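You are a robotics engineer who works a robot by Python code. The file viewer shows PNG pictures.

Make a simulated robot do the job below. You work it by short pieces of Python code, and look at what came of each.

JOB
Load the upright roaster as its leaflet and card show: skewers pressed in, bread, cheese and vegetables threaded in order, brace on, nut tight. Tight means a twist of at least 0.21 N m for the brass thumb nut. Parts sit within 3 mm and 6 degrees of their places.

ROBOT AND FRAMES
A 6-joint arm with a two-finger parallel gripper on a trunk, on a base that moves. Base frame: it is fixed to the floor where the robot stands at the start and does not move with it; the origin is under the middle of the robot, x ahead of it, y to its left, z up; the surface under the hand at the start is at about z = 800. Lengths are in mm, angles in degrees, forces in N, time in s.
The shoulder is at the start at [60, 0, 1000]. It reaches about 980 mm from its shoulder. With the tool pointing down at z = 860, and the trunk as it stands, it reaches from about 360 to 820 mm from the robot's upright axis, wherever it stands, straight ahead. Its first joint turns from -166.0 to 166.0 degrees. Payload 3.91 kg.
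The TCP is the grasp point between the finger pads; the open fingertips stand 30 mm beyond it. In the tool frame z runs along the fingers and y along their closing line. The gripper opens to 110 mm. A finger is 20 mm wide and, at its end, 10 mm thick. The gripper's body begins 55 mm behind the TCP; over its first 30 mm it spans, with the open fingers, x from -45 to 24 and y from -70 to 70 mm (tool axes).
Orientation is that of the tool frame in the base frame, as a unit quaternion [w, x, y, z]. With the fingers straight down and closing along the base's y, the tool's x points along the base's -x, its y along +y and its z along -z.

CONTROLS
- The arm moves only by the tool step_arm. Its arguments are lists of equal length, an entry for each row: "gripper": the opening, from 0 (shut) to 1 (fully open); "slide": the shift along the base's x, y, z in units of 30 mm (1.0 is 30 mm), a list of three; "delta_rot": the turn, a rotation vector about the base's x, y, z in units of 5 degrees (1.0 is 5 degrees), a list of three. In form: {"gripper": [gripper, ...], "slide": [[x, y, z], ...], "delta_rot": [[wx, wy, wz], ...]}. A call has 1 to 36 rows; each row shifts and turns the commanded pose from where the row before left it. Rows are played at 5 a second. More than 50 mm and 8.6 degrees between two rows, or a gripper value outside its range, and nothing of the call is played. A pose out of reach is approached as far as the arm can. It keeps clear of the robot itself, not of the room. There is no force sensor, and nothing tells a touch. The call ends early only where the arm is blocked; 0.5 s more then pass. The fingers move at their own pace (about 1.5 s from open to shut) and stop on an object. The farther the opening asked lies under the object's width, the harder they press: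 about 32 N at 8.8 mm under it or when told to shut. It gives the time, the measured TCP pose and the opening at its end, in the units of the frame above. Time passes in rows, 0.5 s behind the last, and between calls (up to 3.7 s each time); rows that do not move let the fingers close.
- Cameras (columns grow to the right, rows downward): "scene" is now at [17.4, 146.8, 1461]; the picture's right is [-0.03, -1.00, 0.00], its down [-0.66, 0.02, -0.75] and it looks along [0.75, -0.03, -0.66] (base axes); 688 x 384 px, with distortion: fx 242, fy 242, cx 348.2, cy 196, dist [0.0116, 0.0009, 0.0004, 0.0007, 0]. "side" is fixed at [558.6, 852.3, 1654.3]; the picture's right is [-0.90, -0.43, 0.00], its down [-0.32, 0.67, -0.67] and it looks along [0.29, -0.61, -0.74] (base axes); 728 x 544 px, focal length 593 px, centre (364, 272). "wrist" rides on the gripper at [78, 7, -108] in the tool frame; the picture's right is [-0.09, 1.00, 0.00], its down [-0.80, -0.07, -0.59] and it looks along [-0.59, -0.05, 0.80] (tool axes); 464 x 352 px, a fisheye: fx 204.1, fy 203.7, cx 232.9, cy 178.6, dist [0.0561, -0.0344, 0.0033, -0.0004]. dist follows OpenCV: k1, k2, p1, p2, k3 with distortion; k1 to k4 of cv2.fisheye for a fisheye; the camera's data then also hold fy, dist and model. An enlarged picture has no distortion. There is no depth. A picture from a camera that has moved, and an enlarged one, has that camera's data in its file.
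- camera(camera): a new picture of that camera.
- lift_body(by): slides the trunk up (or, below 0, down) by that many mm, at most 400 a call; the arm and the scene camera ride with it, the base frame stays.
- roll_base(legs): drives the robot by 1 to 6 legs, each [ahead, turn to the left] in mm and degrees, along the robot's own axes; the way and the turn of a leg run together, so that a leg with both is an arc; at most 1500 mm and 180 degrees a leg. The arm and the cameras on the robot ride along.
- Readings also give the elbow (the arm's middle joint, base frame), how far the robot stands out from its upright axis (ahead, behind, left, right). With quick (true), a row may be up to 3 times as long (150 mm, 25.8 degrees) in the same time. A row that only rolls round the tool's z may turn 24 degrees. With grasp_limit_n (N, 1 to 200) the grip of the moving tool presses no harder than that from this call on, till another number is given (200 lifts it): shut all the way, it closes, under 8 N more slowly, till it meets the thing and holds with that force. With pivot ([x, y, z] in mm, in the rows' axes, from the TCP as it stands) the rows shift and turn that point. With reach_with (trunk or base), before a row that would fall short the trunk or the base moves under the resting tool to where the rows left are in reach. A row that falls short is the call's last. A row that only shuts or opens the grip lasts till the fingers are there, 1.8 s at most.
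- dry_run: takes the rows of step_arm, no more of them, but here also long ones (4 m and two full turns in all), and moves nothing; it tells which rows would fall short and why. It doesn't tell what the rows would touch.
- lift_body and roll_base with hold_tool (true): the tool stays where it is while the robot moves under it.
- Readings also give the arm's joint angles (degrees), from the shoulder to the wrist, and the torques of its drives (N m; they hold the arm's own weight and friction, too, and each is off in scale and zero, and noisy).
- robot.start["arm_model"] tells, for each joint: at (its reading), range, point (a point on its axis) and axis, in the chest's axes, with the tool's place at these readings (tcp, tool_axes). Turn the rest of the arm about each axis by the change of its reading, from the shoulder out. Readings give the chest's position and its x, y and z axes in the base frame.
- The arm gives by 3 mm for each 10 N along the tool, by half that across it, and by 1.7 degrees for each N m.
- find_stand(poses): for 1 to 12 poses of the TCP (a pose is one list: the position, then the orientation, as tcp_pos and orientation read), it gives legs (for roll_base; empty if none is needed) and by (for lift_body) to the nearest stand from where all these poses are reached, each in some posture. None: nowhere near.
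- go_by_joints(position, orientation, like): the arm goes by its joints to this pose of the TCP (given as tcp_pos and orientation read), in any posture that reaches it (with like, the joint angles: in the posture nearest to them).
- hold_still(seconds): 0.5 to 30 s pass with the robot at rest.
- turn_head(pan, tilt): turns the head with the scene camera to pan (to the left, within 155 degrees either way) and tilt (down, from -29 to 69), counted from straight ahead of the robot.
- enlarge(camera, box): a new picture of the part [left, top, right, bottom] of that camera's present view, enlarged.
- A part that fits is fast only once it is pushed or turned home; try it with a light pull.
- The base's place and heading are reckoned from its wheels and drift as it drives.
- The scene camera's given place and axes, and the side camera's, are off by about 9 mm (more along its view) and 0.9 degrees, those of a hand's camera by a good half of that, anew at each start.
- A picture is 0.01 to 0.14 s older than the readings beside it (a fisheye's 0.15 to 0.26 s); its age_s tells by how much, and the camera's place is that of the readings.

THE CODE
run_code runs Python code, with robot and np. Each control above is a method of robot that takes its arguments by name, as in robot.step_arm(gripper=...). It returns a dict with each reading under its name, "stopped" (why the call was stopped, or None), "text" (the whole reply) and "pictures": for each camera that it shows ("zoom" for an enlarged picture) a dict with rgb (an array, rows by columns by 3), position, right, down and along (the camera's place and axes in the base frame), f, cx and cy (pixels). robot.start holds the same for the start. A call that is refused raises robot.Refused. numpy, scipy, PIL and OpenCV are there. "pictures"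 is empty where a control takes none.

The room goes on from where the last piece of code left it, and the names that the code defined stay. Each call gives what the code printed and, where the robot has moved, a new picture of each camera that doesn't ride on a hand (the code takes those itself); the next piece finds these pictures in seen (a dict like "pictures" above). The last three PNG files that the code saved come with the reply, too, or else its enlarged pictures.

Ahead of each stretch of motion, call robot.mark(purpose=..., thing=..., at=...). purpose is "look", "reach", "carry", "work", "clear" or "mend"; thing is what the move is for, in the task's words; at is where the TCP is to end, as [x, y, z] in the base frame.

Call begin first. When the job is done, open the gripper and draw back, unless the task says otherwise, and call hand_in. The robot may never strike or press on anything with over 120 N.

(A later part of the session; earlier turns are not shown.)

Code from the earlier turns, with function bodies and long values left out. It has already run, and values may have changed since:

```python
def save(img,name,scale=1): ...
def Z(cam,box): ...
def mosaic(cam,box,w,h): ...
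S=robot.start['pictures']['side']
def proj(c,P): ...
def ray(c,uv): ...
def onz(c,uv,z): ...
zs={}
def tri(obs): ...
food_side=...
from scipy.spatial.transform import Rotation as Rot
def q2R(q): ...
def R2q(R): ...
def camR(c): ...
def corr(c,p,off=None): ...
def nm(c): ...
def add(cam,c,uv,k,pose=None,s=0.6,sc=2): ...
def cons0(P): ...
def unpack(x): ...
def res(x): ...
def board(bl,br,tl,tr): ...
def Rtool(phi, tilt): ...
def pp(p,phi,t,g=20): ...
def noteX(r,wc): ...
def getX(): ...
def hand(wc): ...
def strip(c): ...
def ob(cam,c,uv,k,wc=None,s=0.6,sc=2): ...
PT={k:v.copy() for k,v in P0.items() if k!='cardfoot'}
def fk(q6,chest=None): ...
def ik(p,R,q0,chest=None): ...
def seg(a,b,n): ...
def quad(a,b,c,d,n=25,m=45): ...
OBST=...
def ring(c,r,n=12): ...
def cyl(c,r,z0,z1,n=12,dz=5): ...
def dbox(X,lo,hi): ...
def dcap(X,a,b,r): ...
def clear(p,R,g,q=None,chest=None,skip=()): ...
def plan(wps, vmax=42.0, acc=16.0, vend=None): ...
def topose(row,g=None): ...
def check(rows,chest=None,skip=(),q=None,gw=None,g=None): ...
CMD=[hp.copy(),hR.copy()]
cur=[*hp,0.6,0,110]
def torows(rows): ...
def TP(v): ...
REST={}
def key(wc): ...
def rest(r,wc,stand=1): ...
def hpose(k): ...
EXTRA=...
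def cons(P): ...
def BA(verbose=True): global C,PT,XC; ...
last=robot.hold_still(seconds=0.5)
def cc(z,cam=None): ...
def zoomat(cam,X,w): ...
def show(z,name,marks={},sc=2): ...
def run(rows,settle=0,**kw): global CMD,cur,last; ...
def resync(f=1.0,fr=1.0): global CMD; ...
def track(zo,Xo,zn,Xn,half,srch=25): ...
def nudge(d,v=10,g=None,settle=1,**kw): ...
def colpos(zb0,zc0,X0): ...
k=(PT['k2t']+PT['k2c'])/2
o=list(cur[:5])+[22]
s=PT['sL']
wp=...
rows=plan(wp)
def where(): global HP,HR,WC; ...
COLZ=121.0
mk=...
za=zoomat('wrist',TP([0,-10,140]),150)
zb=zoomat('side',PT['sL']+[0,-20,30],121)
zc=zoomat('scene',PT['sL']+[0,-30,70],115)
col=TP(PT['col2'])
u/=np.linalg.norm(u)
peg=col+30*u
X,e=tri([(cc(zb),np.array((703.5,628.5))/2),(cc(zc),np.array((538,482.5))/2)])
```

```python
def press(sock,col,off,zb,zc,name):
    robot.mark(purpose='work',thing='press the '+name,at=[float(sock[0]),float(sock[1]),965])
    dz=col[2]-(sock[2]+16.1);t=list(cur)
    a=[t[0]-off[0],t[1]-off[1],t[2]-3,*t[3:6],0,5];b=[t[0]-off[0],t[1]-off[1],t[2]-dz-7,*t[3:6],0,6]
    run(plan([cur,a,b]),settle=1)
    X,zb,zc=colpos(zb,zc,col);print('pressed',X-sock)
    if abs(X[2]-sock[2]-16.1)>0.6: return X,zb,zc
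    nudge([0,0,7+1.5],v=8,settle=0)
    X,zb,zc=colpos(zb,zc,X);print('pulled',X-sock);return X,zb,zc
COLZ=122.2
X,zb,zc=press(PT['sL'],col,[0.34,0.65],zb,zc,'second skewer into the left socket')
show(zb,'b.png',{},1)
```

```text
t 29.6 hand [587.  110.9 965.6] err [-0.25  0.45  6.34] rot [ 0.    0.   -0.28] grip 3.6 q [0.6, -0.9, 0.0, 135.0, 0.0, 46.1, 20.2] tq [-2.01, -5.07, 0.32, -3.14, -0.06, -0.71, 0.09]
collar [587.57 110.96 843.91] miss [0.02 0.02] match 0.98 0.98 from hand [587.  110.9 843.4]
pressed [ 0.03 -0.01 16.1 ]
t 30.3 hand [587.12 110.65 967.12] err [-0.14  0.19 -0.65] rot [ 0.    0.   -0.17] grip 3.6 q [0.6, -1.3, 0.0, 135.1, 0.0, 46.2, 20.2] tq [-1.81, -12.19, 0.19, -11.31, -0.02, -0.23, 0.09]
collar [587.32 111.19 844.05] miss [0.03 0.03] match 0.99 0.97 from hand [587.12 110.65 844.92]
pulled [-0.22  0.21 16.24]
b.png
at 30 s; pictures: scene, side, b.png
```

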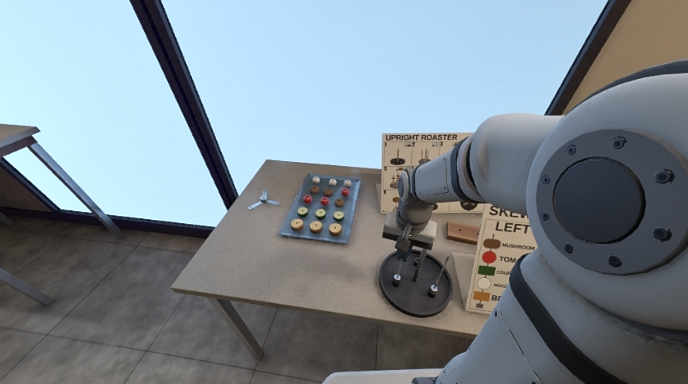

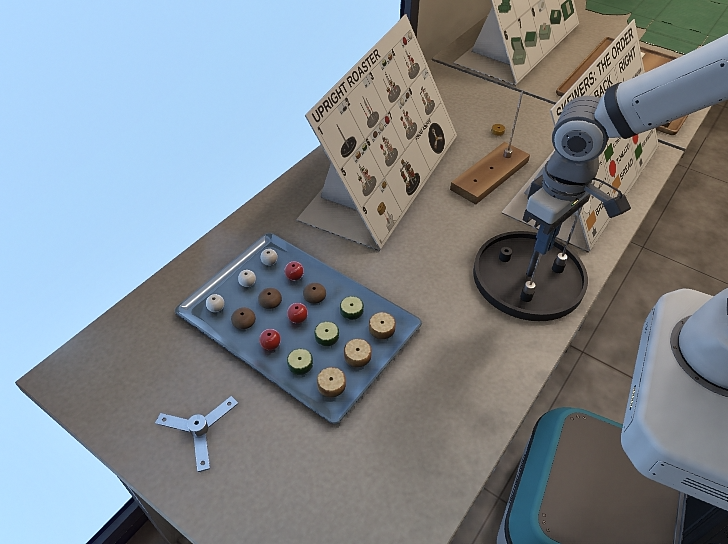

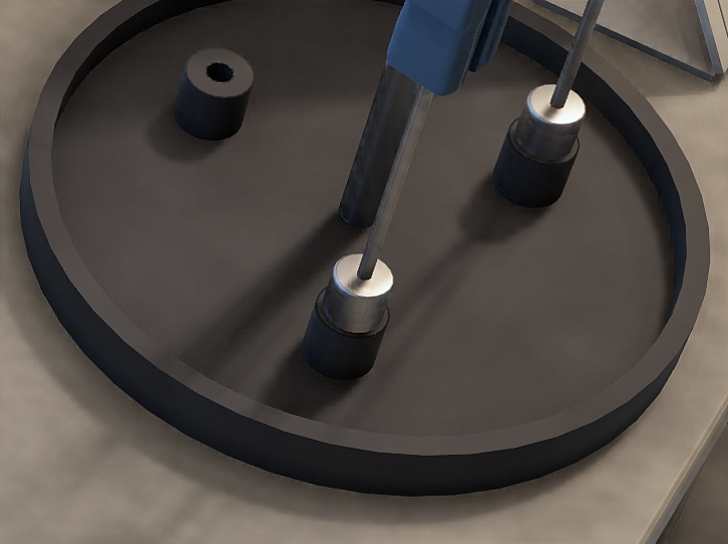

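```python
OBST['L']=cyl(PT['sL'],2,844,994,4)
k=(PT['k3t']+PT['k3c'])/2;print(k)
o=list(cur[:5])+[22]
wp=[o,[o[0],o[1],1075,-20,0,22,45],[690,-80,1130,-40,0,22,80],[k[0],k[1],1100,-60,0,22,50],[k[0],k[1],1010,-60,0,20,0],[k[0],k[1],959,-60,0,16,0,26]]
rows=plan(wp);check(rows)
```

```text
[ 737.71 -257.74  912.68]
21 rows; joints [ 1. -9. 74. -0. 48. 15.] [ 39.  34. 134.   0.  79.  22.] maxstep [5. 4. 5. 0. 6. 1.] {'card': (29.9, 'finger', 9), 'post': (20.6, 'finger', 0), 'k3': (4.0, 'finger', 20), 'L': (8.5, 'finger', 0)}
at 30 s; pictures: none, as the robot has not moved
```

```python
robot.mark(purpose='clear',thing='second skewer',at=[587,111,1040])
run([o])
robot.mark(purpose='reach',thing='third skewer',at=[float(k[0]),float(k[1]),959])
run(list(rows)+[list(rows[-1][:5])+[16],list(rows[-1][:5])+[0]])
assert 2<last['grip_width']<5
del OBST['k3']
s=PT['sB']
wp=[cur,[cur[0],cur[1],985,-60,0,0,0,14],[cur[0],cur[1],1035,-60,0,0,35],[748,-50,1040,-45,0,0,60],[s[0]+10,s[1],1025,-20,0,0,30],[s[0],s[1],1000,-20,0,0,8],[s[0],s[1],985,-20,0,0]]
rows=plan(wp);check(rows);print(min(np.linalg.norm(r[:2]-PT['postT'][:2]) for r in rows))
za=zoomat('wrist',TP([0,0,50]),130);show(za,'a.png',{'c':PT['k3c'],'ax':TP([0,0,30])},1)
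zn=zoomat('wrist',PT['nut'],70);show(zn,'b.png',{'nut':PT['nut']},2)
zn2=zoomat('side',PT['nut'],121);show(zn2,'c.png',{'nut':PT['nut']},1)
```

```text
t 31.0 hand [587.33 110.86 967.93] err [0.07 0.4  0.16] rot [ 0.    0.   -0.17] grip 21.6 q [0.6, -1.4, 0.0, 134.9, 0.0, 46.5, 20.2] tq [-1.67, -10.25, 0.47, -9.37, 0.18, 0.13, 0.1]
t 36.2 hand [ 737.95 -257.37  959.03] err [0.24 0.37 0.03] rot [ 0.13  0.08 -0.  ] grip 3.6 q [38.4, 34.6, 0.0, 84.0, 0.2, 61.7, 22.1] tq [-1.61, -27.18, 0.31, -10.78, 0.26, 0.01, 0.06]
17 rows; joints [12.  5. 79. -0. 51.  8.] [ 39.  34. 122.   0.  70.  25.] maxstep [4. 3. 5. 0. 3. 4.] {'card': (38.6, 'cam', 0)}
57.92528941590966
a.png c (229.2,164.7); ax (231.9,287.1)
b.png nut (464.4,466.7)
c.png nut (369.4,274.5)
at 36 s; pictures: scene, side, a.png, b.png, c.png
```

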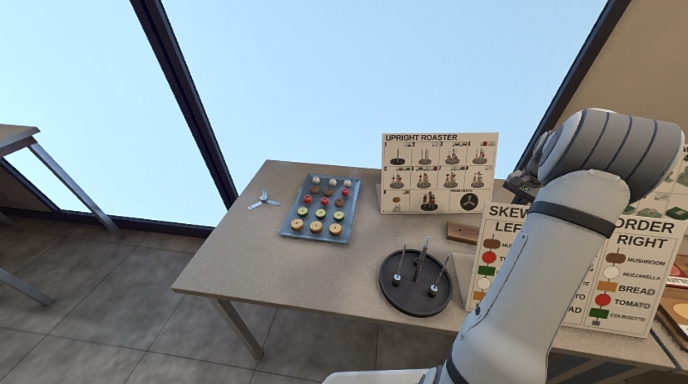

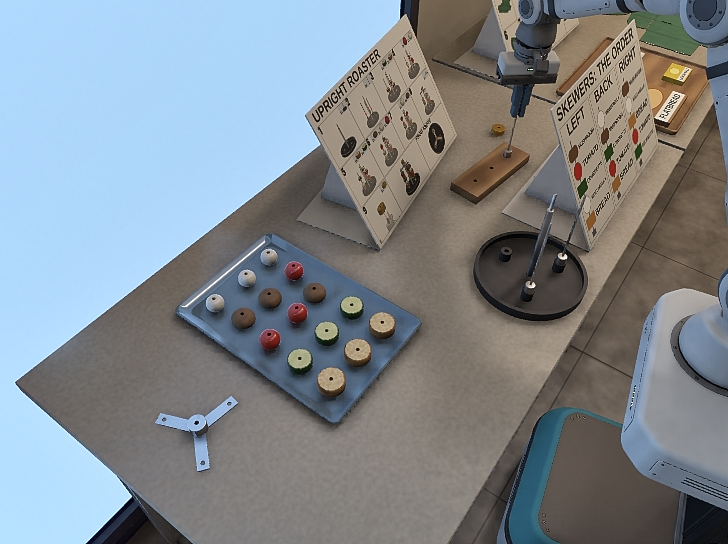

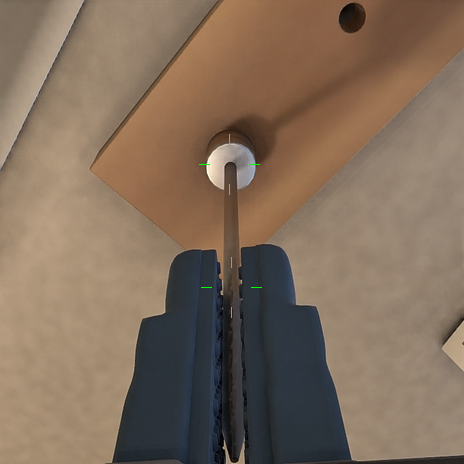

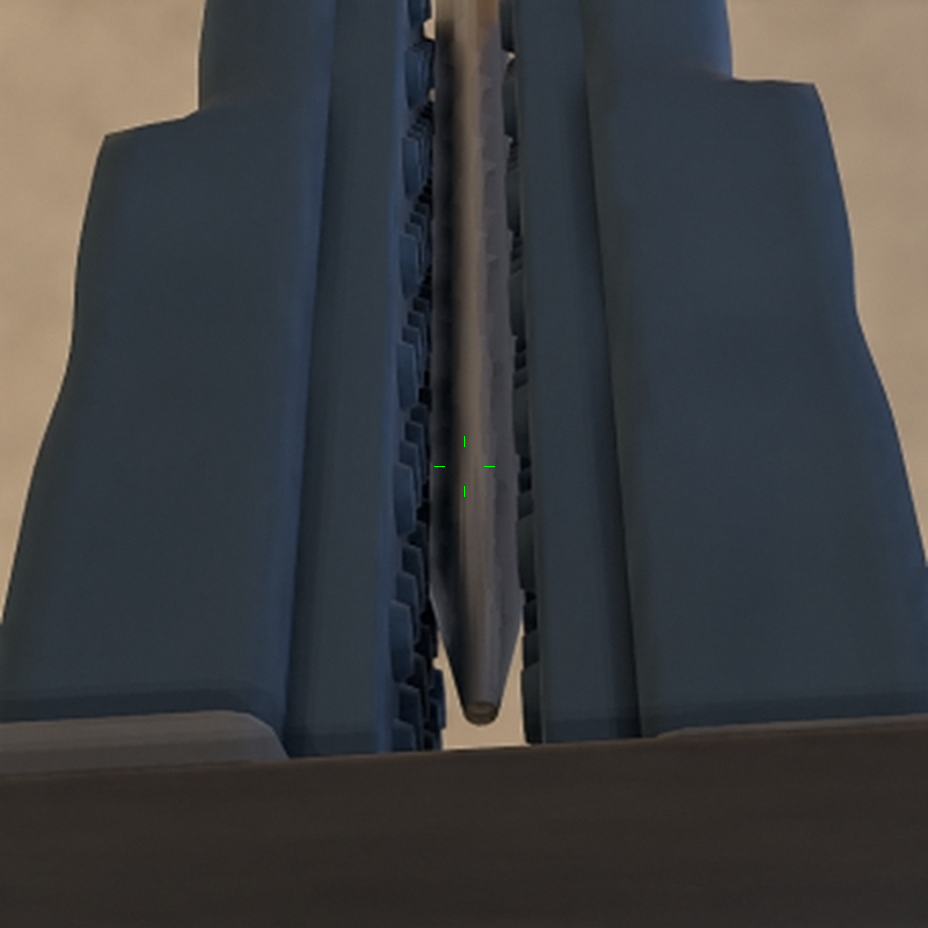

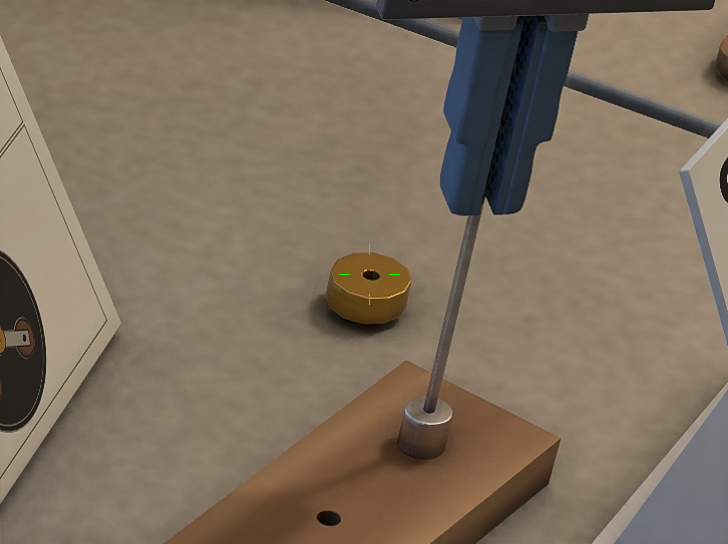

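```python
ob('side',zn2,(371,274.5),'nut',sc=1)
robot.mark(purpose='carry',thing='third skewer to the back socket',at=[float(s[0]),float(s[1]),965])
run(rows,settle=1)
COLZ=121.0
mk={'sB':PT['sB'],'postT':PT['postT'],'postS':PT['postS'],'col':TP([0,0,COLZ]),'Rc':PT['Rc'],'Rt':PT['Rt'],'Lc':PT['sL']+[0,0,16.1],'Lt':PT['sL']+[0,0,165.4]}
za=zoomat('wrist',TP([30,0,140]),190);show(za,'a.png',mk,3)
zb=zoomat('side',PT['sB']+[-30,0,50],121);show(zb,'b.png',mk)
zc=zoomat('scene',PT['postS']+[0,0,-60],115);show(zc,'c.png',mk)
```

```text
t 40.0 hand [651.67  34.31 984.94] err [-0.16  0.3  -0.06] rot [ 0.01  0.07 -0.02] grip 3.6 q [11.7, 6.6, 0.0, 122.3, -0.1, 51.2, 8.9] tq [-1.14, -15.17, 0.33, -10.19, 0.17, 0.0, 0.09]
a.png sB (709.4,927.8); postT (660.4,811.2); postS (672.2,748.3); col (710.7,972.3); Rc (413.2,505.1); Lc (944.4,445.7); Lt (1363.0,236.9)
b.png sB (475.8,721.1); postT (1065.5,44.7); postS (1004.5,230.4); col (521.1,561.2); Rc (1149.6,784.5); Rt (1428.9,44.8); Lt (1011.6,390.3)
c.png sB (658.1,396.6); postT (790.1,121.0); postS (754.7,224.4); col (684.6,313.4); Rc (850.2,724.1); Rt (1029.2,334.3); Lc (413.1,596.3); Lt (511.8,201.2)
at 40 s; pictures: scene, side, a.png, b.png, c.png
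```

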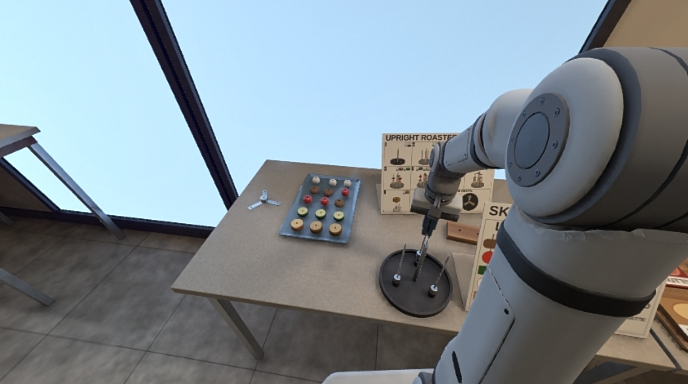

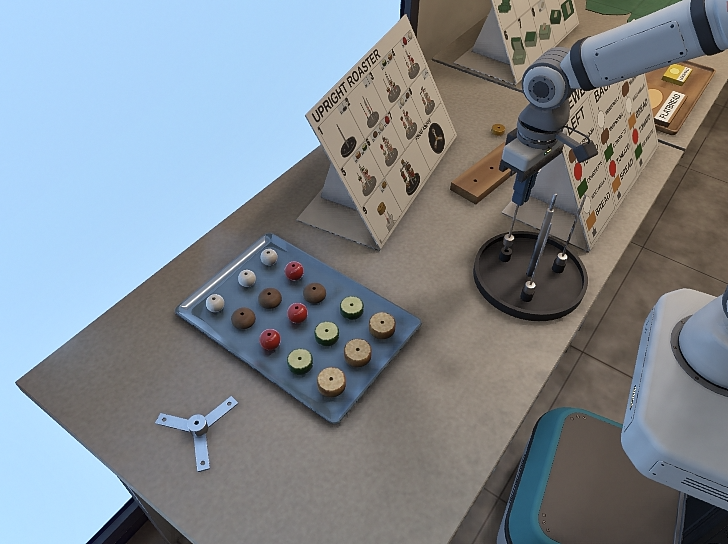

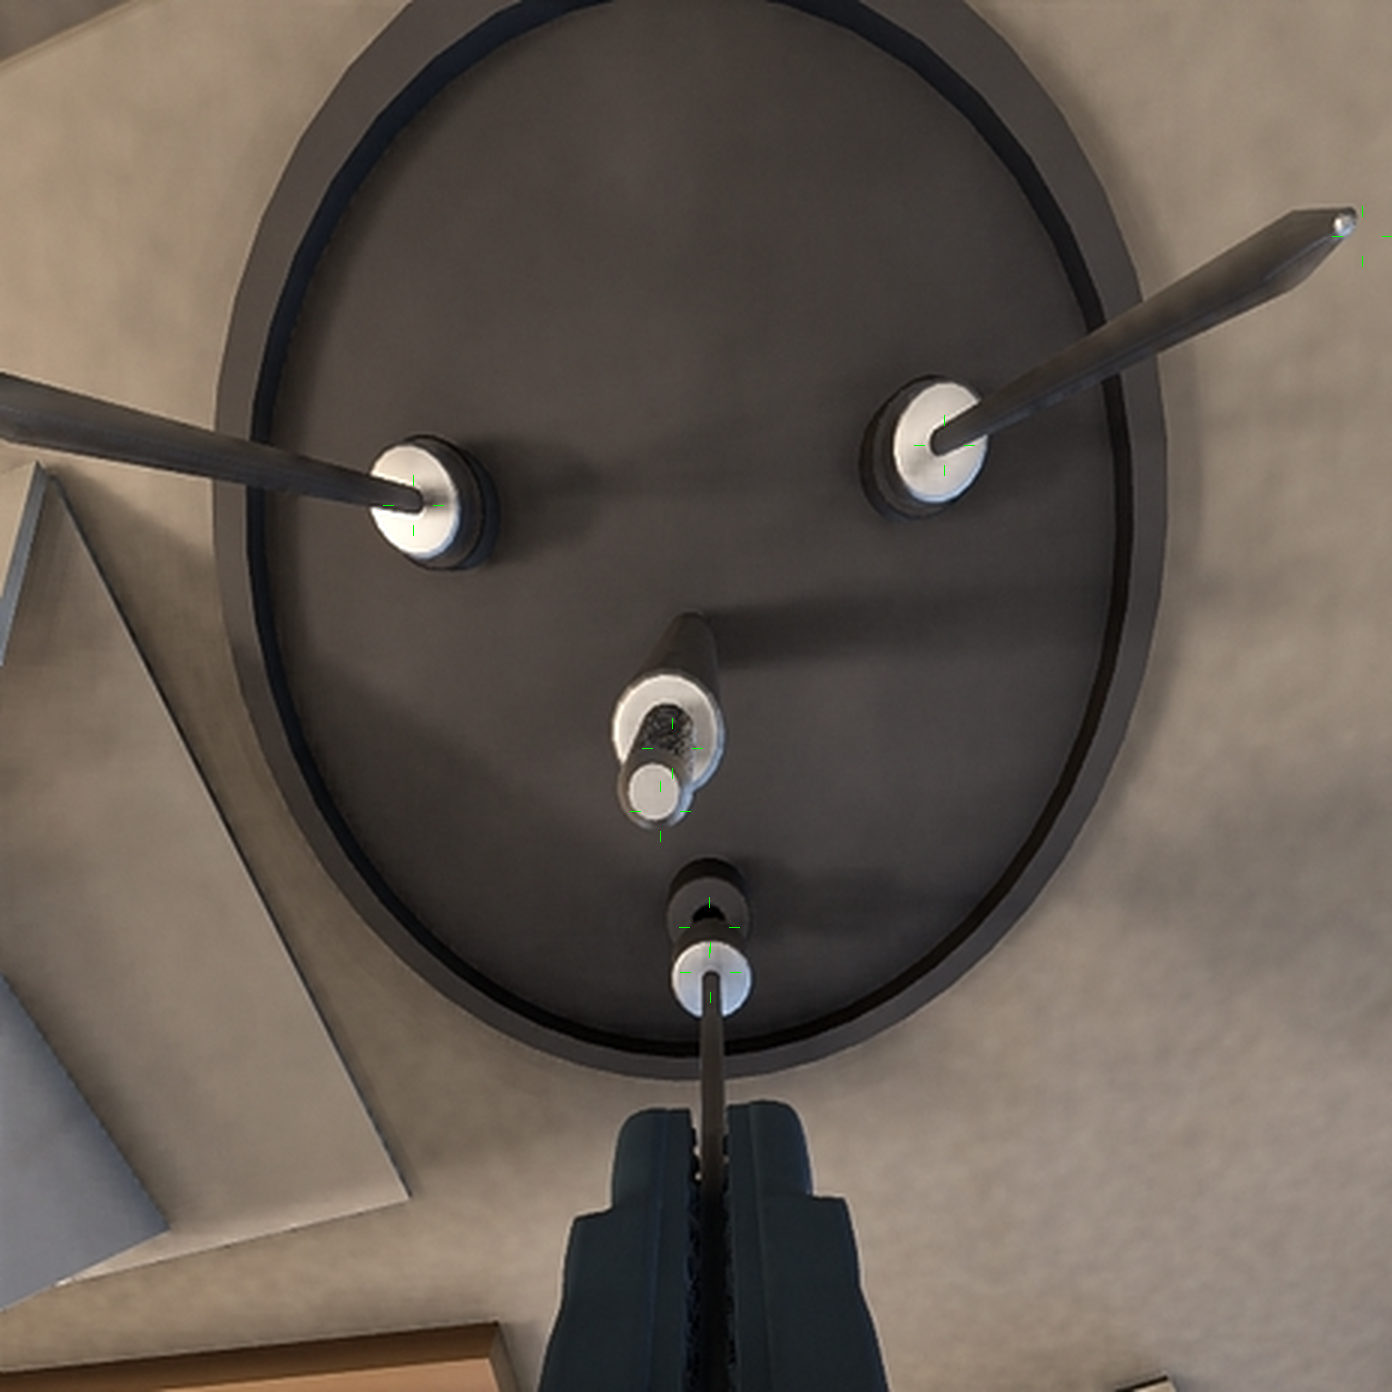

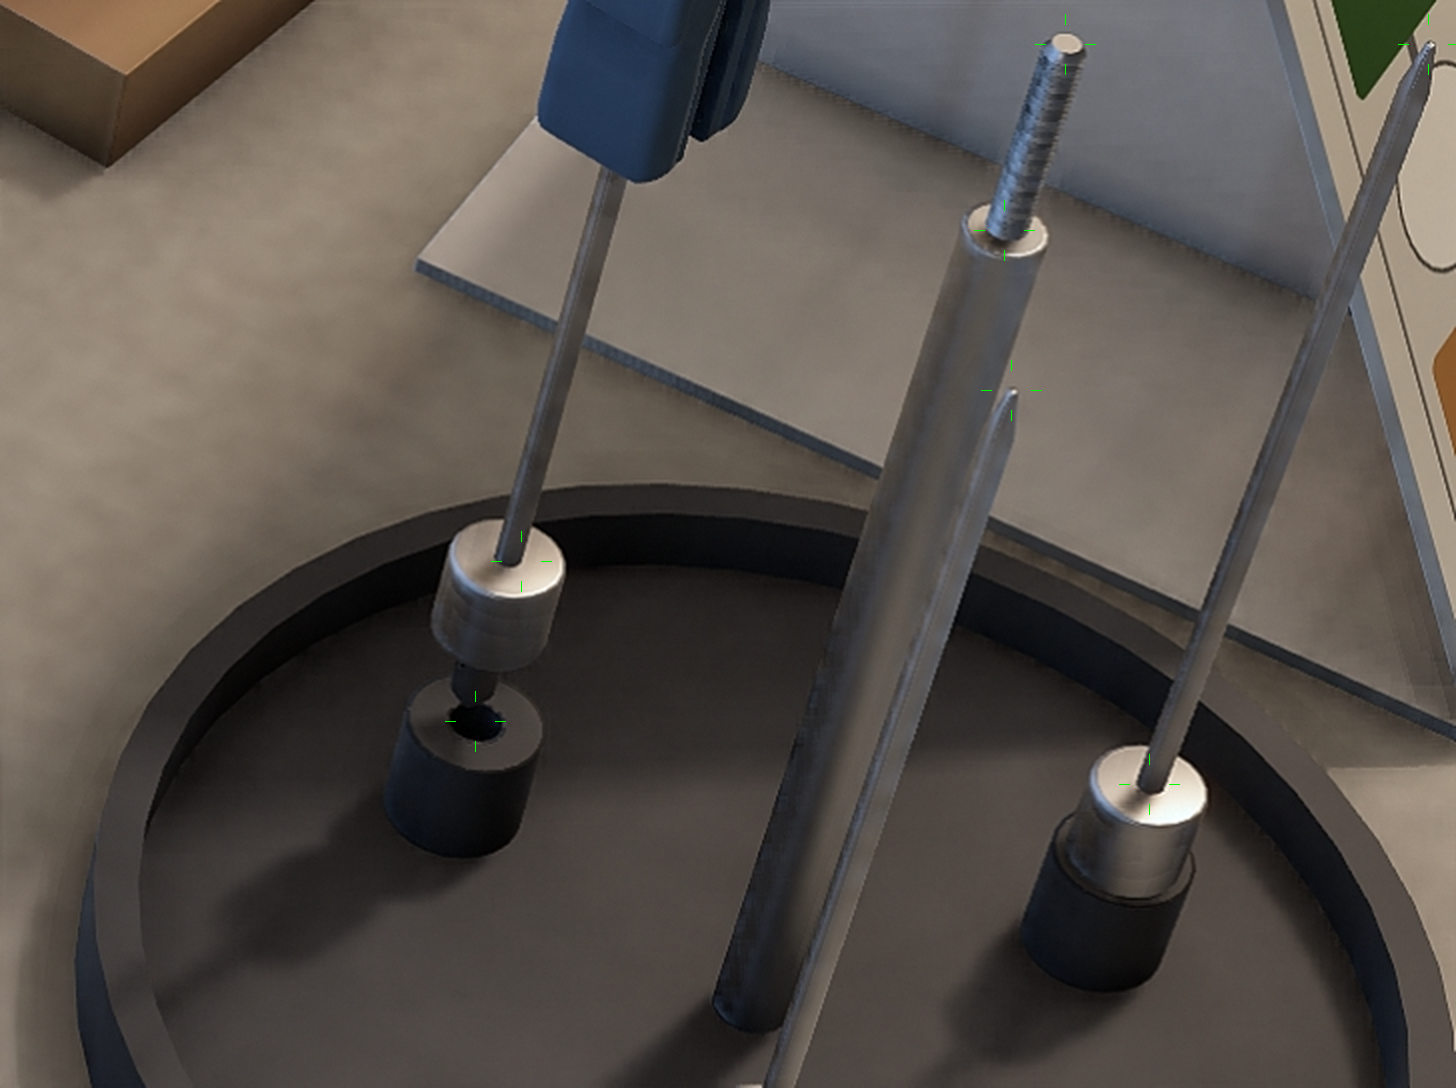

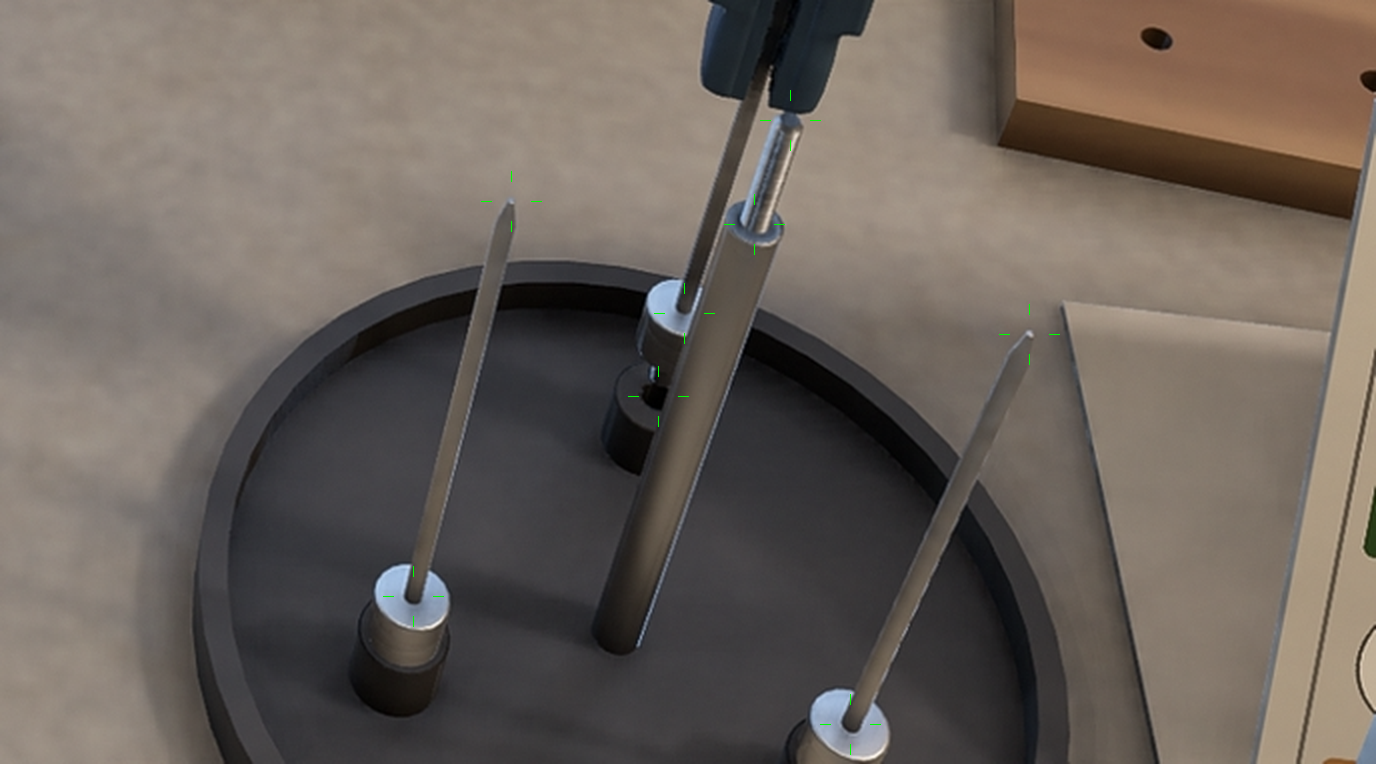

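```python
PT['col3']=np.array([0,0,121.]);PT['Lc']=PT['sL']+[0,0,16.1];PT['Lt']=PT['sL']+[0,0,165.4]
ob('wrist',za,(712,979),'col3',WC,0.6,3);ob('side',zb,(507.5,558),'col3',WC);ob('scene',zc,(683,307.5),'col3',WC,0.8)
for n,uv in dict(postT=(653.5,790),postS=(667.5,735),Rc=(414,502),Lc=(941,441),Lt=(1344,224)).items(): ob('wrist',za,uv,n,sc=3,s=0.7)
ob('wrist',za,(709,921),'sB',sc=3,s=1)
for n,uv in dict(postT=(1067,43.5),postS=(1005.5,230),Rc=(1150,784.5),Rt=(1431,45),Lt=(1013,391),sB=(476.5,721.5)).items(): ob('side',zb,uv,n)
for n,uv in dict(postT=(790,120),postS=(754.5,224),Rt=(1029,334),Lc=(412,596.5),Lt=(511,202)).items(): ob('scene',zc,uv,n)
EXTRA.append(lambda P:np.concatenate([(P['Lc']-P['sL'])[:2]/0.15,(P['Lt']-P['sL'])[:2]/0.7,[(P['Lt']-P['Rt'])[2]/0.2,(P['Lc']-P['Rc'])[2]/0.2]]))
BA();where()
col=TP(PT['col3']);print('col tool',PT['col3'],'world',col,'socket',PT['sB'],PT['Lc'],PT['Lt'],PT['Rc'],PT['Rt'],PT['postT'])
u=col-HP;u/=np.linalg.norm(u);peg=col+30*u;print('peg',peg,'offset',peg-PT['sB'],'axis',u*57.3)
X,e=tri([(cc(zb),np.array((507.5,558))/2),(cc(zc),np.array((683,307.5))/2)]);print(X,e)
for k_,o in REST.items():
    if 'cmd' in o and np.any(o['d']):
        p,R=hpose(k_);print(p-o['cmd'][0],np.degrees(Rot.from_matrix(R@o['cmd'][1].T).as_rotvec()))
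```

```text
cost 41.87177795543742 n 202 {'side': array([-0.9 ,  9.38,  8.73, -0.63, -0.22, -0.91]), 'scene': array([-0.67, -4.77, -0.09,  0.19, -0.04, -0.1 ]), 'wrist': array([-2.02,  2.7 ,  3.12, -0.06, -0.27, -0.35])} [ 3.62 -0.58  0.19]
  pose [ 652.9  226.7 1048. ] [-0.86 -0.24  0.46 -0.13  0.11  0.01]
  pose [ 772.3 -140.5 1029.9] [ 0.13  0.01 -0.22  0.02 -0.01 -0.02]
  pose [ 773.5 -143.8  959.4] [ 0.08 -0.08 -0.44  0.05 -0.04 -0.01]
  pose [554.3  16.9 995.2] [-0.5   0.22 -0.54  0.03 -0.09  0.05]
  pose [587.3  111.55 983.88] [-0.03  0.49 -0.15 -0.1  -0.03 -0.03]
  pose [651.67  34.31 984.94] [ 0.91  0.13  1.14 -0.01  0.13 -0.01]
   152 side nut 1 [1.98 0.35]
col tool [ -1.48   0.11 122.85] world [653.58  34.04 863.22] socket [651.56  34.19 827.73] [587.27 111.15 843.78] [587.28 110.88 992.98] [552.9   17.06 843.79] [552.82  17.01 993.12] [ 597.16   54.13 1004.88]
peg [653.82  33.94 833.22] offset [ 2.26 -0.24  5.49] axis [  0.46  -0.18 -57.3 ]
[653.48  34.13 863.26] [0.01 0.01]
[-0.33  0.94 -0.27] [-0.09  0.03 -0.2 ]
[0.75 0.42 1.08] [ 0.01  0.2  -0.04]
at 40 s; pictures: none, as the robot has not moved
```

```python
def onaxis(c,uv,xy):
    d=ray(c,np.array(uv,float));p=c['position'];t=((np.array(xy[:2])-p[:2])@d[:2])/(d[:2]@d[:2]);return p+t*d
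def colpos(zb0,zc0,X0):
    zb=zoomat('side',X0,121);Xn=TP([0,0,COLZ]);ub,mb=track(zb0,X0,zb,Xn,22)
    X=onaxis(cc(zb),ub,PT['sB']);print('collar',X,'match',round(mb,2),'from hand',Xn);return X,zb,zc0
COLZ=122.0
sock=PT['sB'];off=[2.1,-0.15];name='third skewer into the back socket'
robot.mark(purpose='work',thing='press the '+name,at=[float(sock[0]),float(sock[1]),965])
dz=col[2]-(sock[2]+16.1);t=list(cur)
a=[t[0]-off[0],t[1]-off[1],t[2]-3,*t[3:6],0,4];b=[t[0]-off[0],t[1]-off[1],t[2]-dz-7,*t[3:6],0,6]
run(plan([cur,a,b]),settle=1)
X,zb,zc=colpos(zb,zc,col);print('pressed',X-sock)
if abs(X[2]-sock[2]-16.1)<0.6:
    nudge([0,0,7+1.5],v=8,settle=0)
    X,zb,zc=colpos(zb,zc,X);print('pulled',X-sock)
show(zb,'b.png',{},1)
```

```text
t 41.5 hand [649.8  35.3 965.6] err [0.07 1.14 6.99] rot [ 0.    0.   -0.04] grip 3.6 q [11.8, 8.3, 0.0, 124.0, 0.0, 47.8, 8.7] tq [-1.84, -8.47, 0.39, -1.83, -0.01, 0.33, 0.07]
collar [651.79  34.21 843.63] match 0.99 from hand [649.8  35.3 843.6]
pressed [ 0.23  0.03 15.9 ]
t 42.2 hand [649.75  34.5  966.69] err [ 0.02  0.34 -0.42] rot [ 0.    0.   -0.02] grip 3.6 q [11.8, 8.0, 0.0, 124.1, 0.0, 47.9, 8.7] tq [-1.66, -17.49, 0.29, -9.31, -0.04, 0.45, 0.09]
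collar [651.8   34.22 843.58] match 0.99 from hand [649.75  34.5  844.69]
pulled [ 0.24  0.03 15.85]
b.png
at 42 s; pictures: scene, side, b.png
```

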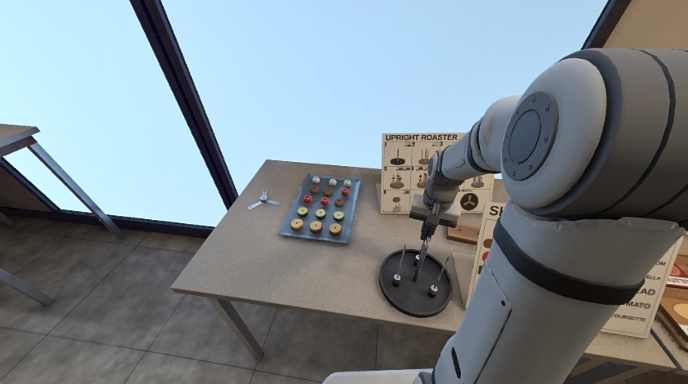

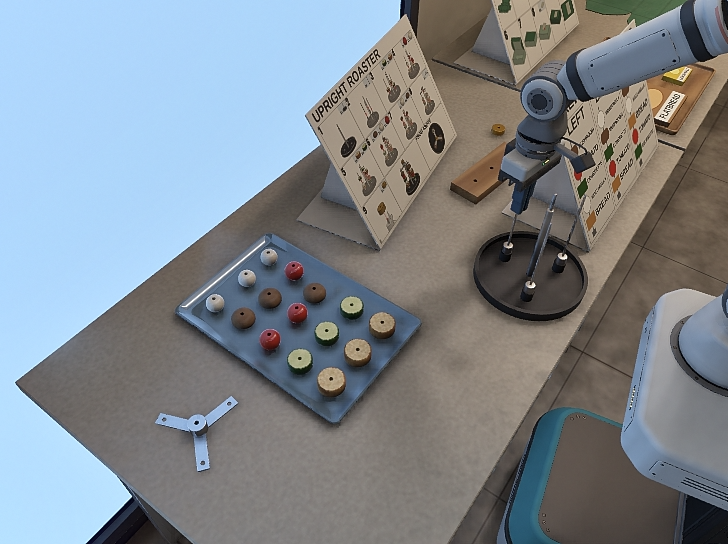

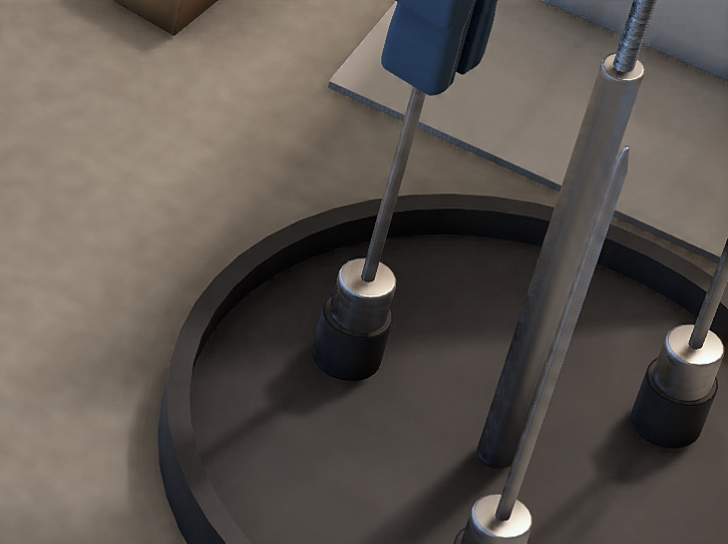

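```python
OBST['B']=cyl(PT['sB'],2,844,994,4)
FOOD=list(food_side)
cs=cc(zs['side_tray'],'side')
for n,wpx in dict(breL=153,breM=148,couL=139,couM=133,tomL=114,tomM=111,musL=131,musM=127,mozL=100,mozM=96).items():
    d=PT[n]-[0,0,12]-cs['position'];dep=d@cs['along'];xn=(d@cs['right'])/dep
    print(n,PT[n],'dia',round(wpx/2/cs['f']*dep/np.sqrt(1+xn*xn),1))
zt=zoomat('side',PT['breM']+[20,-20,-10],121);show(zt,'a.png',{'breR':PT['breR'],'b22':PT['breM']+[0,23,-22],'t22':PT['breM']+[0,23,0],'c20':PT['couM']+[0,21,-20]})
zt2=zoomat('scene',PT['tomM']+[-40,0,-10],115);show(zt2,'b.png',{n:PT[n] for n in FOOD})
```

```text
breL [818.66 427.46 824.35] dia 45.5
breM [805.91 358.66 824.34] dia 45.8
couL [883.47 415.22 822.25] dia 42.3
couM [870.78 346.46 822.24] dia 42.2
tomL [948.19 402.87 834.33] dia 35.1
tomM [935.62 334.35 834.33] dia 35.6
musL [1018.04  381.35  824.02] dia 41.6
musM [1000.47  322.15  824.02] dia 41.9
mozL [1077.82  378.95  830.15] dia 31.9
mozM [1060.    305.06  830.16] dia 32.1
a.png breR (1097.9,341.1); b22 (727.5,884.5); t22 (726.2,796.2); c20 (363.7,633.7)
b.png mozL (595.0,33.8); mozM (796.2,60.4); mozR (972.9,70.6); musL (576.7,149.9); musM (743.6,179.3); tomR (945.1,171.5); tomL (491.4,259.7); tomM (697.2,281.7); musR (876.3,304.0); couL (435.4,423.8); couM (650.7,448.6); couR (869.7,473.9); breL (367.8,571.5); breM (595.3,599.3); breR (827.2,627.7)
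at 42 s; pictures: a.png, b.png
```

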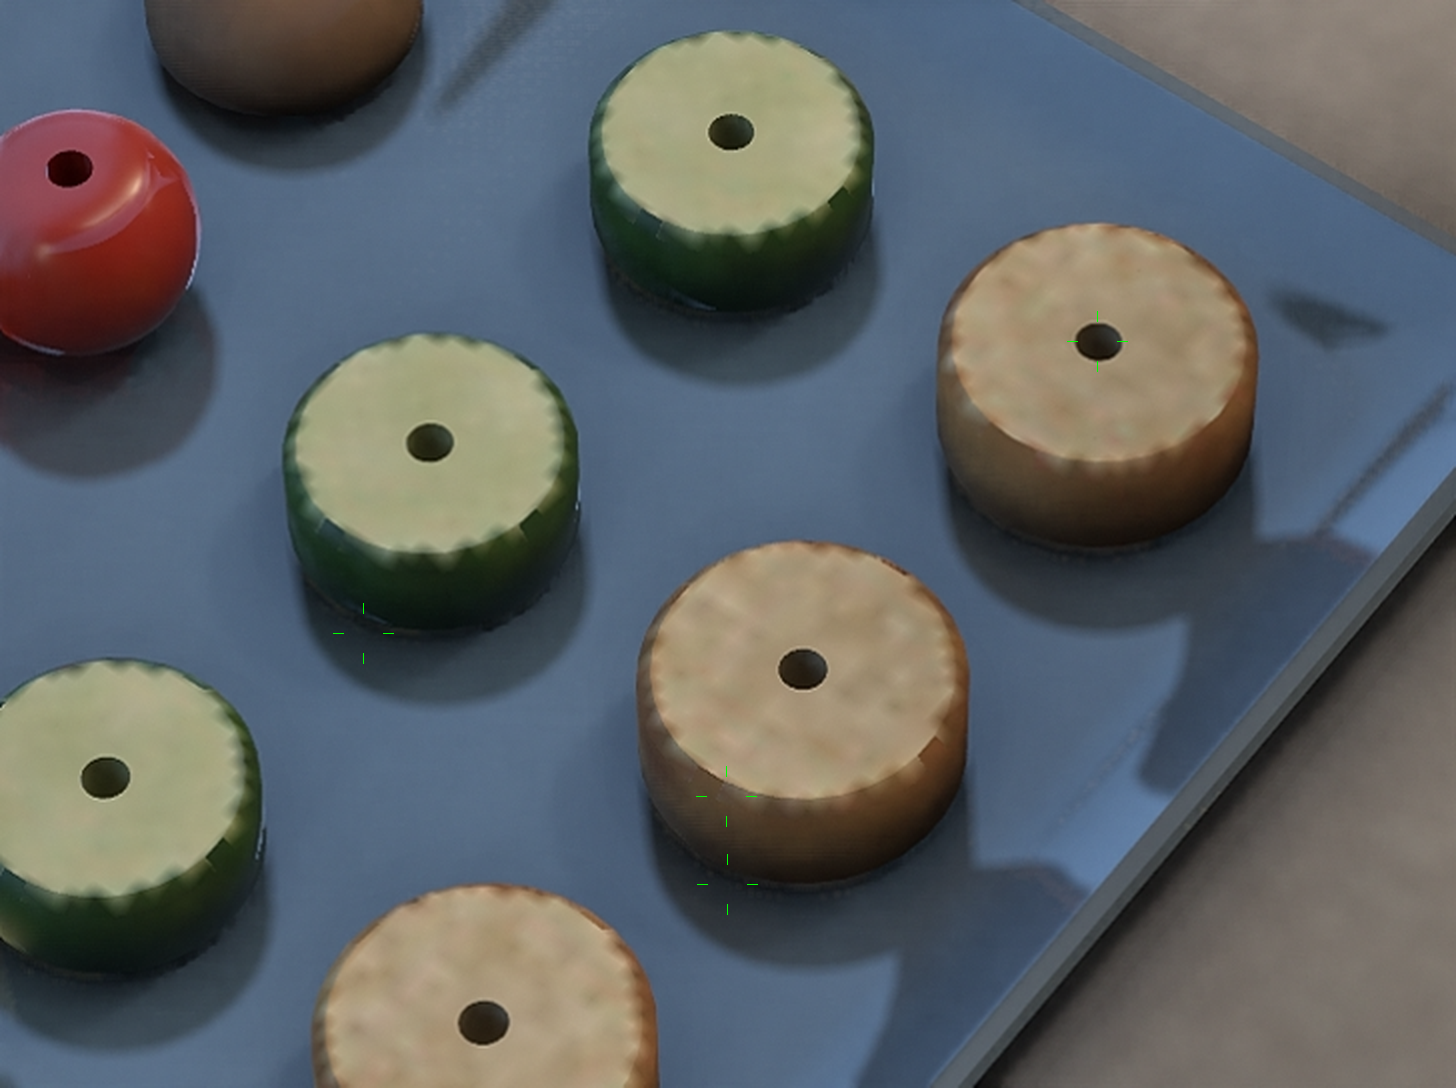

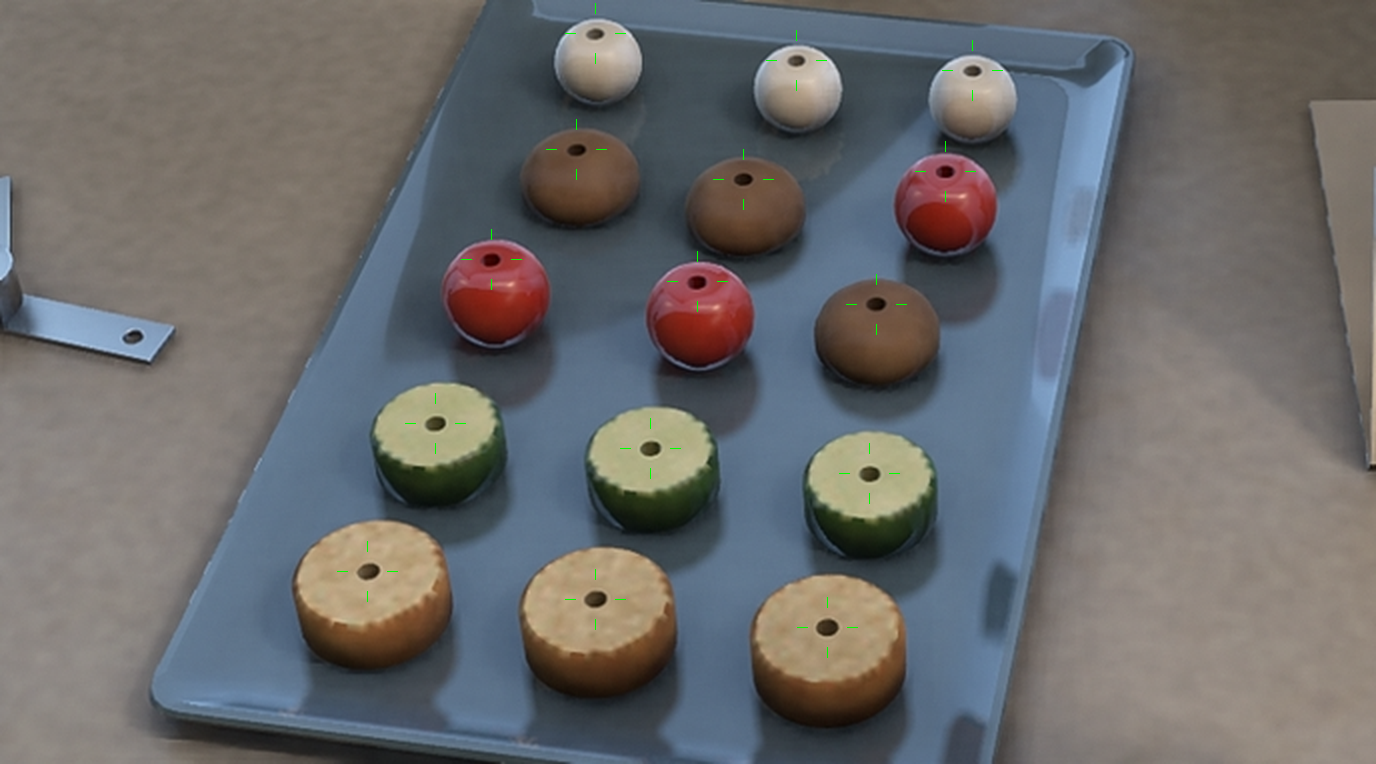

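```python
G=22.;cur[2]-=22
DIM={'bre':(46,22),'cou':(42,20),'tom':(36,32),'mus':(42,22),'moz':(32,28)}
FLOOR=802.3
def body(kind,c,z0):
    d,h=DIM[kind]
    if kind in('bre','cou'): return cyl(c,d/2,z0,z0+h,24,4)
    return np.concatenate([ring([c[0],c[1],z0+h/2+z],np.sqrt((d/2)**2-(z*(1 if kind!='mus' else 1.6))**2),24) for z in np.linspace(-h/2,h/2,7)])
for n in FOOD: OBST[n]=body(n[:3],PT[n],FLOOR)
Sc=cc(S,'side')
tc=[onz(Sc,np.array(u)/2/2.693+[165,225],812) for u in [(45,468),(560,35),(1395,515),(920,1078)]];print(tc)
tm=np.mean(tc,0)
OBST['tray']=np.concatenate([seg(tc[i]+f*(tm-tc[i])/np.linalg.norm(tm-tc[i])-[0,0,dz],tc[(i+1)%4]+f*(tm-tc[(i+1)%4])/np.linalg.norm(tm-tc[(i+1)%4])-[0,0,dz],90) for i in range(4) for f,dz in((0,0),(12,4),(24,9))])
OBST['rim']=ring([*PT['postT'][:2],820],103,60)
PT['Bt']=PT['sB']+[0,0,165.3]
SK={'L':'Lt','B':'Bt','R':'Rt'}
chestlow=np.array(last['chest position'])-[0,0,160]
q0=np.array([-20,20,100,0,60,30.])
def test(row,chest=chestlow,skip=()):
    p,R=topose(row);az=np.degrees(np.arctan2(p[1]-112,p[0]-265));q,e=ik(p,R,np.array([-az,10,100,0,50,-row[3]+az]),chest)
    print(np.round(row),'q',q.round(),'ikerr',round(e,1),{k:v for k,v in clear(p,R,row[5],q,chest,skip).items() if v[0]<30})
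for sk,phi,t in[('L',-60,30),('L',-60,40),('B',-110,30),('B',-115,30),('R',-50,30),('R',-45,30),('R',-50,28)]:
    for z in(859,1030): test([*PT[SK[sk]][:2],z,phi,t,54])
for n in FOOD:
    test([*PT[n][:2],FLOOR+15.5,-50,40 if n in('mozL','mozM','mozR','musL') else 30,DIM[n[:3]][0]+10],skip=(n,))
```

```text
[array([1135.29,  424.53,  812.  ]), array([1092.57,  178.44,  812.  ]), array([732.74, 245.94, 812.  ]), array([777.86, 489.43, 812.  ])]
[587. 111. 859. -60.  30.  54.] q [-20. -11. 137. -37.  55. 102.] ikerr 0.0 {'L': (9.5, 'box')}
[ 587.  111. 1030.  -60.   30.   54.] q [-20. -18. 115. -30.  80.  85.] ikerr 0.0 {}
[587. 111. 859. -60.  40.  54.] q [-26. -10. 139. -49.  59. 116.] ikerr 0.0 {'L': (25.0, 'finger')}
[ 587.  111. 1030.  -60.   40.   54.] q [-26. -19. 119. -41.  80.  94.] ikerr 0.0 {}
[ 652.   34.  859. -110.   30.   54.] q [ -3.   8. 115. -29.  72. 127.] ikerr 0.0 {'post': (8.1, 'finger'), 'L': (27.5, 'body'), 'B': (9.3, 'box'), 'rim': (28.2, 'finger')}
[ 652.   34. 1030. -110.   30.   54.] q [ -3.   2.  95. -27.  95. 115.] ikerr 0.0 {'post': (22.2, 'finger')}
[ 652.   34.  859. -115.   30.   54.] q [ -3.  10. 114. -27.  74. 130.] ikerr 0.0 {'post': (8.3, 'finger'), 'B': (9.4, 'box'), 'rim': (28.2, 'finger')}
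[ 652.   34. 1030. -115.   30.   54.] q [ -3.   4.  94. -26.  97. 118.] ikerr 0.0 {'post': (23.0, 'finger')}
[553.  17. 859. -50.  30.  54.] q [  3. -23. 145. -34.  42.  71.] ikerr 0.0 {'post': (10.1, 'finger'), 'R': (9.8, 'box'), 'L': (28.5, 'body'), 'rim': (28.3, 'finger')}
[ 553.   17. 1030.  -50.   30.   54.] q [  3. -29. 122. -24.  68.  53.] ikerr 0.0 {'post': (24.6, 'finger')}
[553.  17. 859. -45.  30.  54.] q [  4. -24. 146. -32.  39.  63.] ikerr 0.0 {'post': (10.1, 'finger'), 'R': (10.0, 'box'), 'rim': (28.6, 'finger')}
[ 553.   17. 1030.  -45.   30.   54.] q [  4. -30. 122. -21.  65.  46.] ikerr 0.0 {'post': (25.5, 'finger')}
[553.  17. 859. -50.  28.  54.] q [  4. -22. 144. -31.  42.  67.] ikerr 0.0 {'post': (8.5, 'body'), 'R': (6.0, 'box'), 'L': (28.5, 'body'), 'rim': (28.4, 'finger')}
[ 553.   17. 1030.  -50.   28.   54.] q [  4. -28. 121. -21.  69.  51.] ikerr 0.0 {'post': (24.7, 'finger')}
[1078.  379.  818.  -50.   40.   42.] q [-27.  74.  11. -40.  78.  78.] ikerr 36.8 {'mozM': (28.3, 'finger'), 'musL': (4.5, 'finger'), 'tray': (9.6, 'finger')}
[1060.  305.  818.  -50.   40.   42.] q [-23.  73.  11. -38.  83.  74.] ikerr 3.7 {'mozL': (17.2, 'finger'), 'mozR': (19.0, 'finger'), 'musM': (12.2, 'finger'), 'tomL': (17.5, 'cam'), 'tray': (13.3, 'finger')}
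[1052.  241.  818.  -50.   40.   42.] q [-19.  59.  40. -40.  70.  80.] ikerr 0.0 {'mozM': (8.3, 'finger'), 'tomR': (6.8, 'finger'), 'tomL': (18.9, 'cam'), 'tomM': (21.4, 'cam'), 'tray': (10.7, 'finger')}
[1018.  381.  818.  -50.   40.   52.] q [-30.  73.  11. -39.  88.  79.] ikerr 1.6 {'mozL': (12.9, 'finger'), 'musM': (6.4, 'finger'), 'tomL': (16.8, 'finger'), 'tray': (17.1, 'finger')}
[1000.  322.  818.  -50.   30.   52.] q [-24.  56.  42. -30.  75.  80.] ikerr 0.0 {'mozM': (22.8, 'finger'), 'musL': (2.7, 'finger'), 'tomR': (20.4, 'finger'), 'tomM': (14.1, 'finger'), 'musR': (19.0, 'finger')}
[991. 252. 818. -50.  30.  46.] q [-19.  48.  57. -31.  66.  80.] ikerr 0.0 {'mozR': (20.5, 'finger'), 'musM': (14.0, 'finger'), 'musR': (17.7, 'finger'), 'tray': (14.1, 'finger')}
[948. 403. 818. -50.  30.  46.] q [-31.  54.  46. -31.  77.  88.] ikerr 0.0 {'musL': (28.3, 'finger'), 'tomM': (20.3, 'finger'), 'couL': (11.9, 'finger'), 'tray': (13.1, 'finger')}
[936. 334. 818. -50.  30.  46.] q [-27.  45.  63. -32.  68.  89.] ikerr 0.0 {'musM': (18.9, 'finger'), 'tomL': (11.9, 'finger'), 'musR': (11.3, 'finger'), 'couM': (11.8, 'finger')}
[935. 276. 818. -50.  30.  52.] q [-22.  41.  71. -33.  63.  87.] ikerr 0.0 {'musM': (22.2, 'finger'), 'tomR': (23.5, 'finger'), 'tomM': (8.2, 'finger'), 'couR': (14.6, 'finger'), 'tray': (21.6, 'finger')}
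[883. 415. 818. -50.  30.  52.] q [-35.  45.  64. -32.  72.  96.] ikerr 0.0 {'tomL': (21.0, 'finger'), 'couM': (15.7, 'finger'), 'breL': (9.1, 'finger'), 'breM': (29.9, 'finger'), 'tray': (10.3, 'finger')}
[871. 346. 818. -50.  30.  52.] q [-31.  37.  78. -33.  64.  96.] ikerr 0.0 {'tomM': (21.0, 'finger'), 'couL': (8.1, 'finger'), 'couR': (15.6, 'finger'), 'breM': (9.1, 'finger')}
[858. 278. 818. -50.  30.  52.] q [-26.  31.  89. -35.  58.  94.] ikerr 0.0 {'musR': (23.1, 'finger'), 'couM': (8.0, 'finger'), 'breR': (9.1, 'finger'), 'tray': (12.9, 'finger')}
[819. 427. 818. -50.  30.  56.] q [-40.  38.  77. -32.  69. 103.] ikerr 0.0 {'couL': (17.6, 'finger'), 'breM': (12.7, 'finger'), 'tray': (4.8, 'finger')}
[806. 359. 818. -50.  30.  56.] q [-35.  30.  90. -34.  62. 102.] ikerr 0.0 {'couM': (17.6, 'finger'), 'breL': (5.2, 'finger'), 'breR': (12.7, 'finger'), 'tray': (4.8, 'finger')}
[793. 290. 818. -50.  30.  56.] q [-30.  24. 100. -36.  57. 101.] ikerr 0.0 {'couR': (17.5, 'finger'), 'breM': (5.2, 'finger'), 'tray': (4.7, 'finger')}
at 42 s; pictures: none, as the robot has not moved
```

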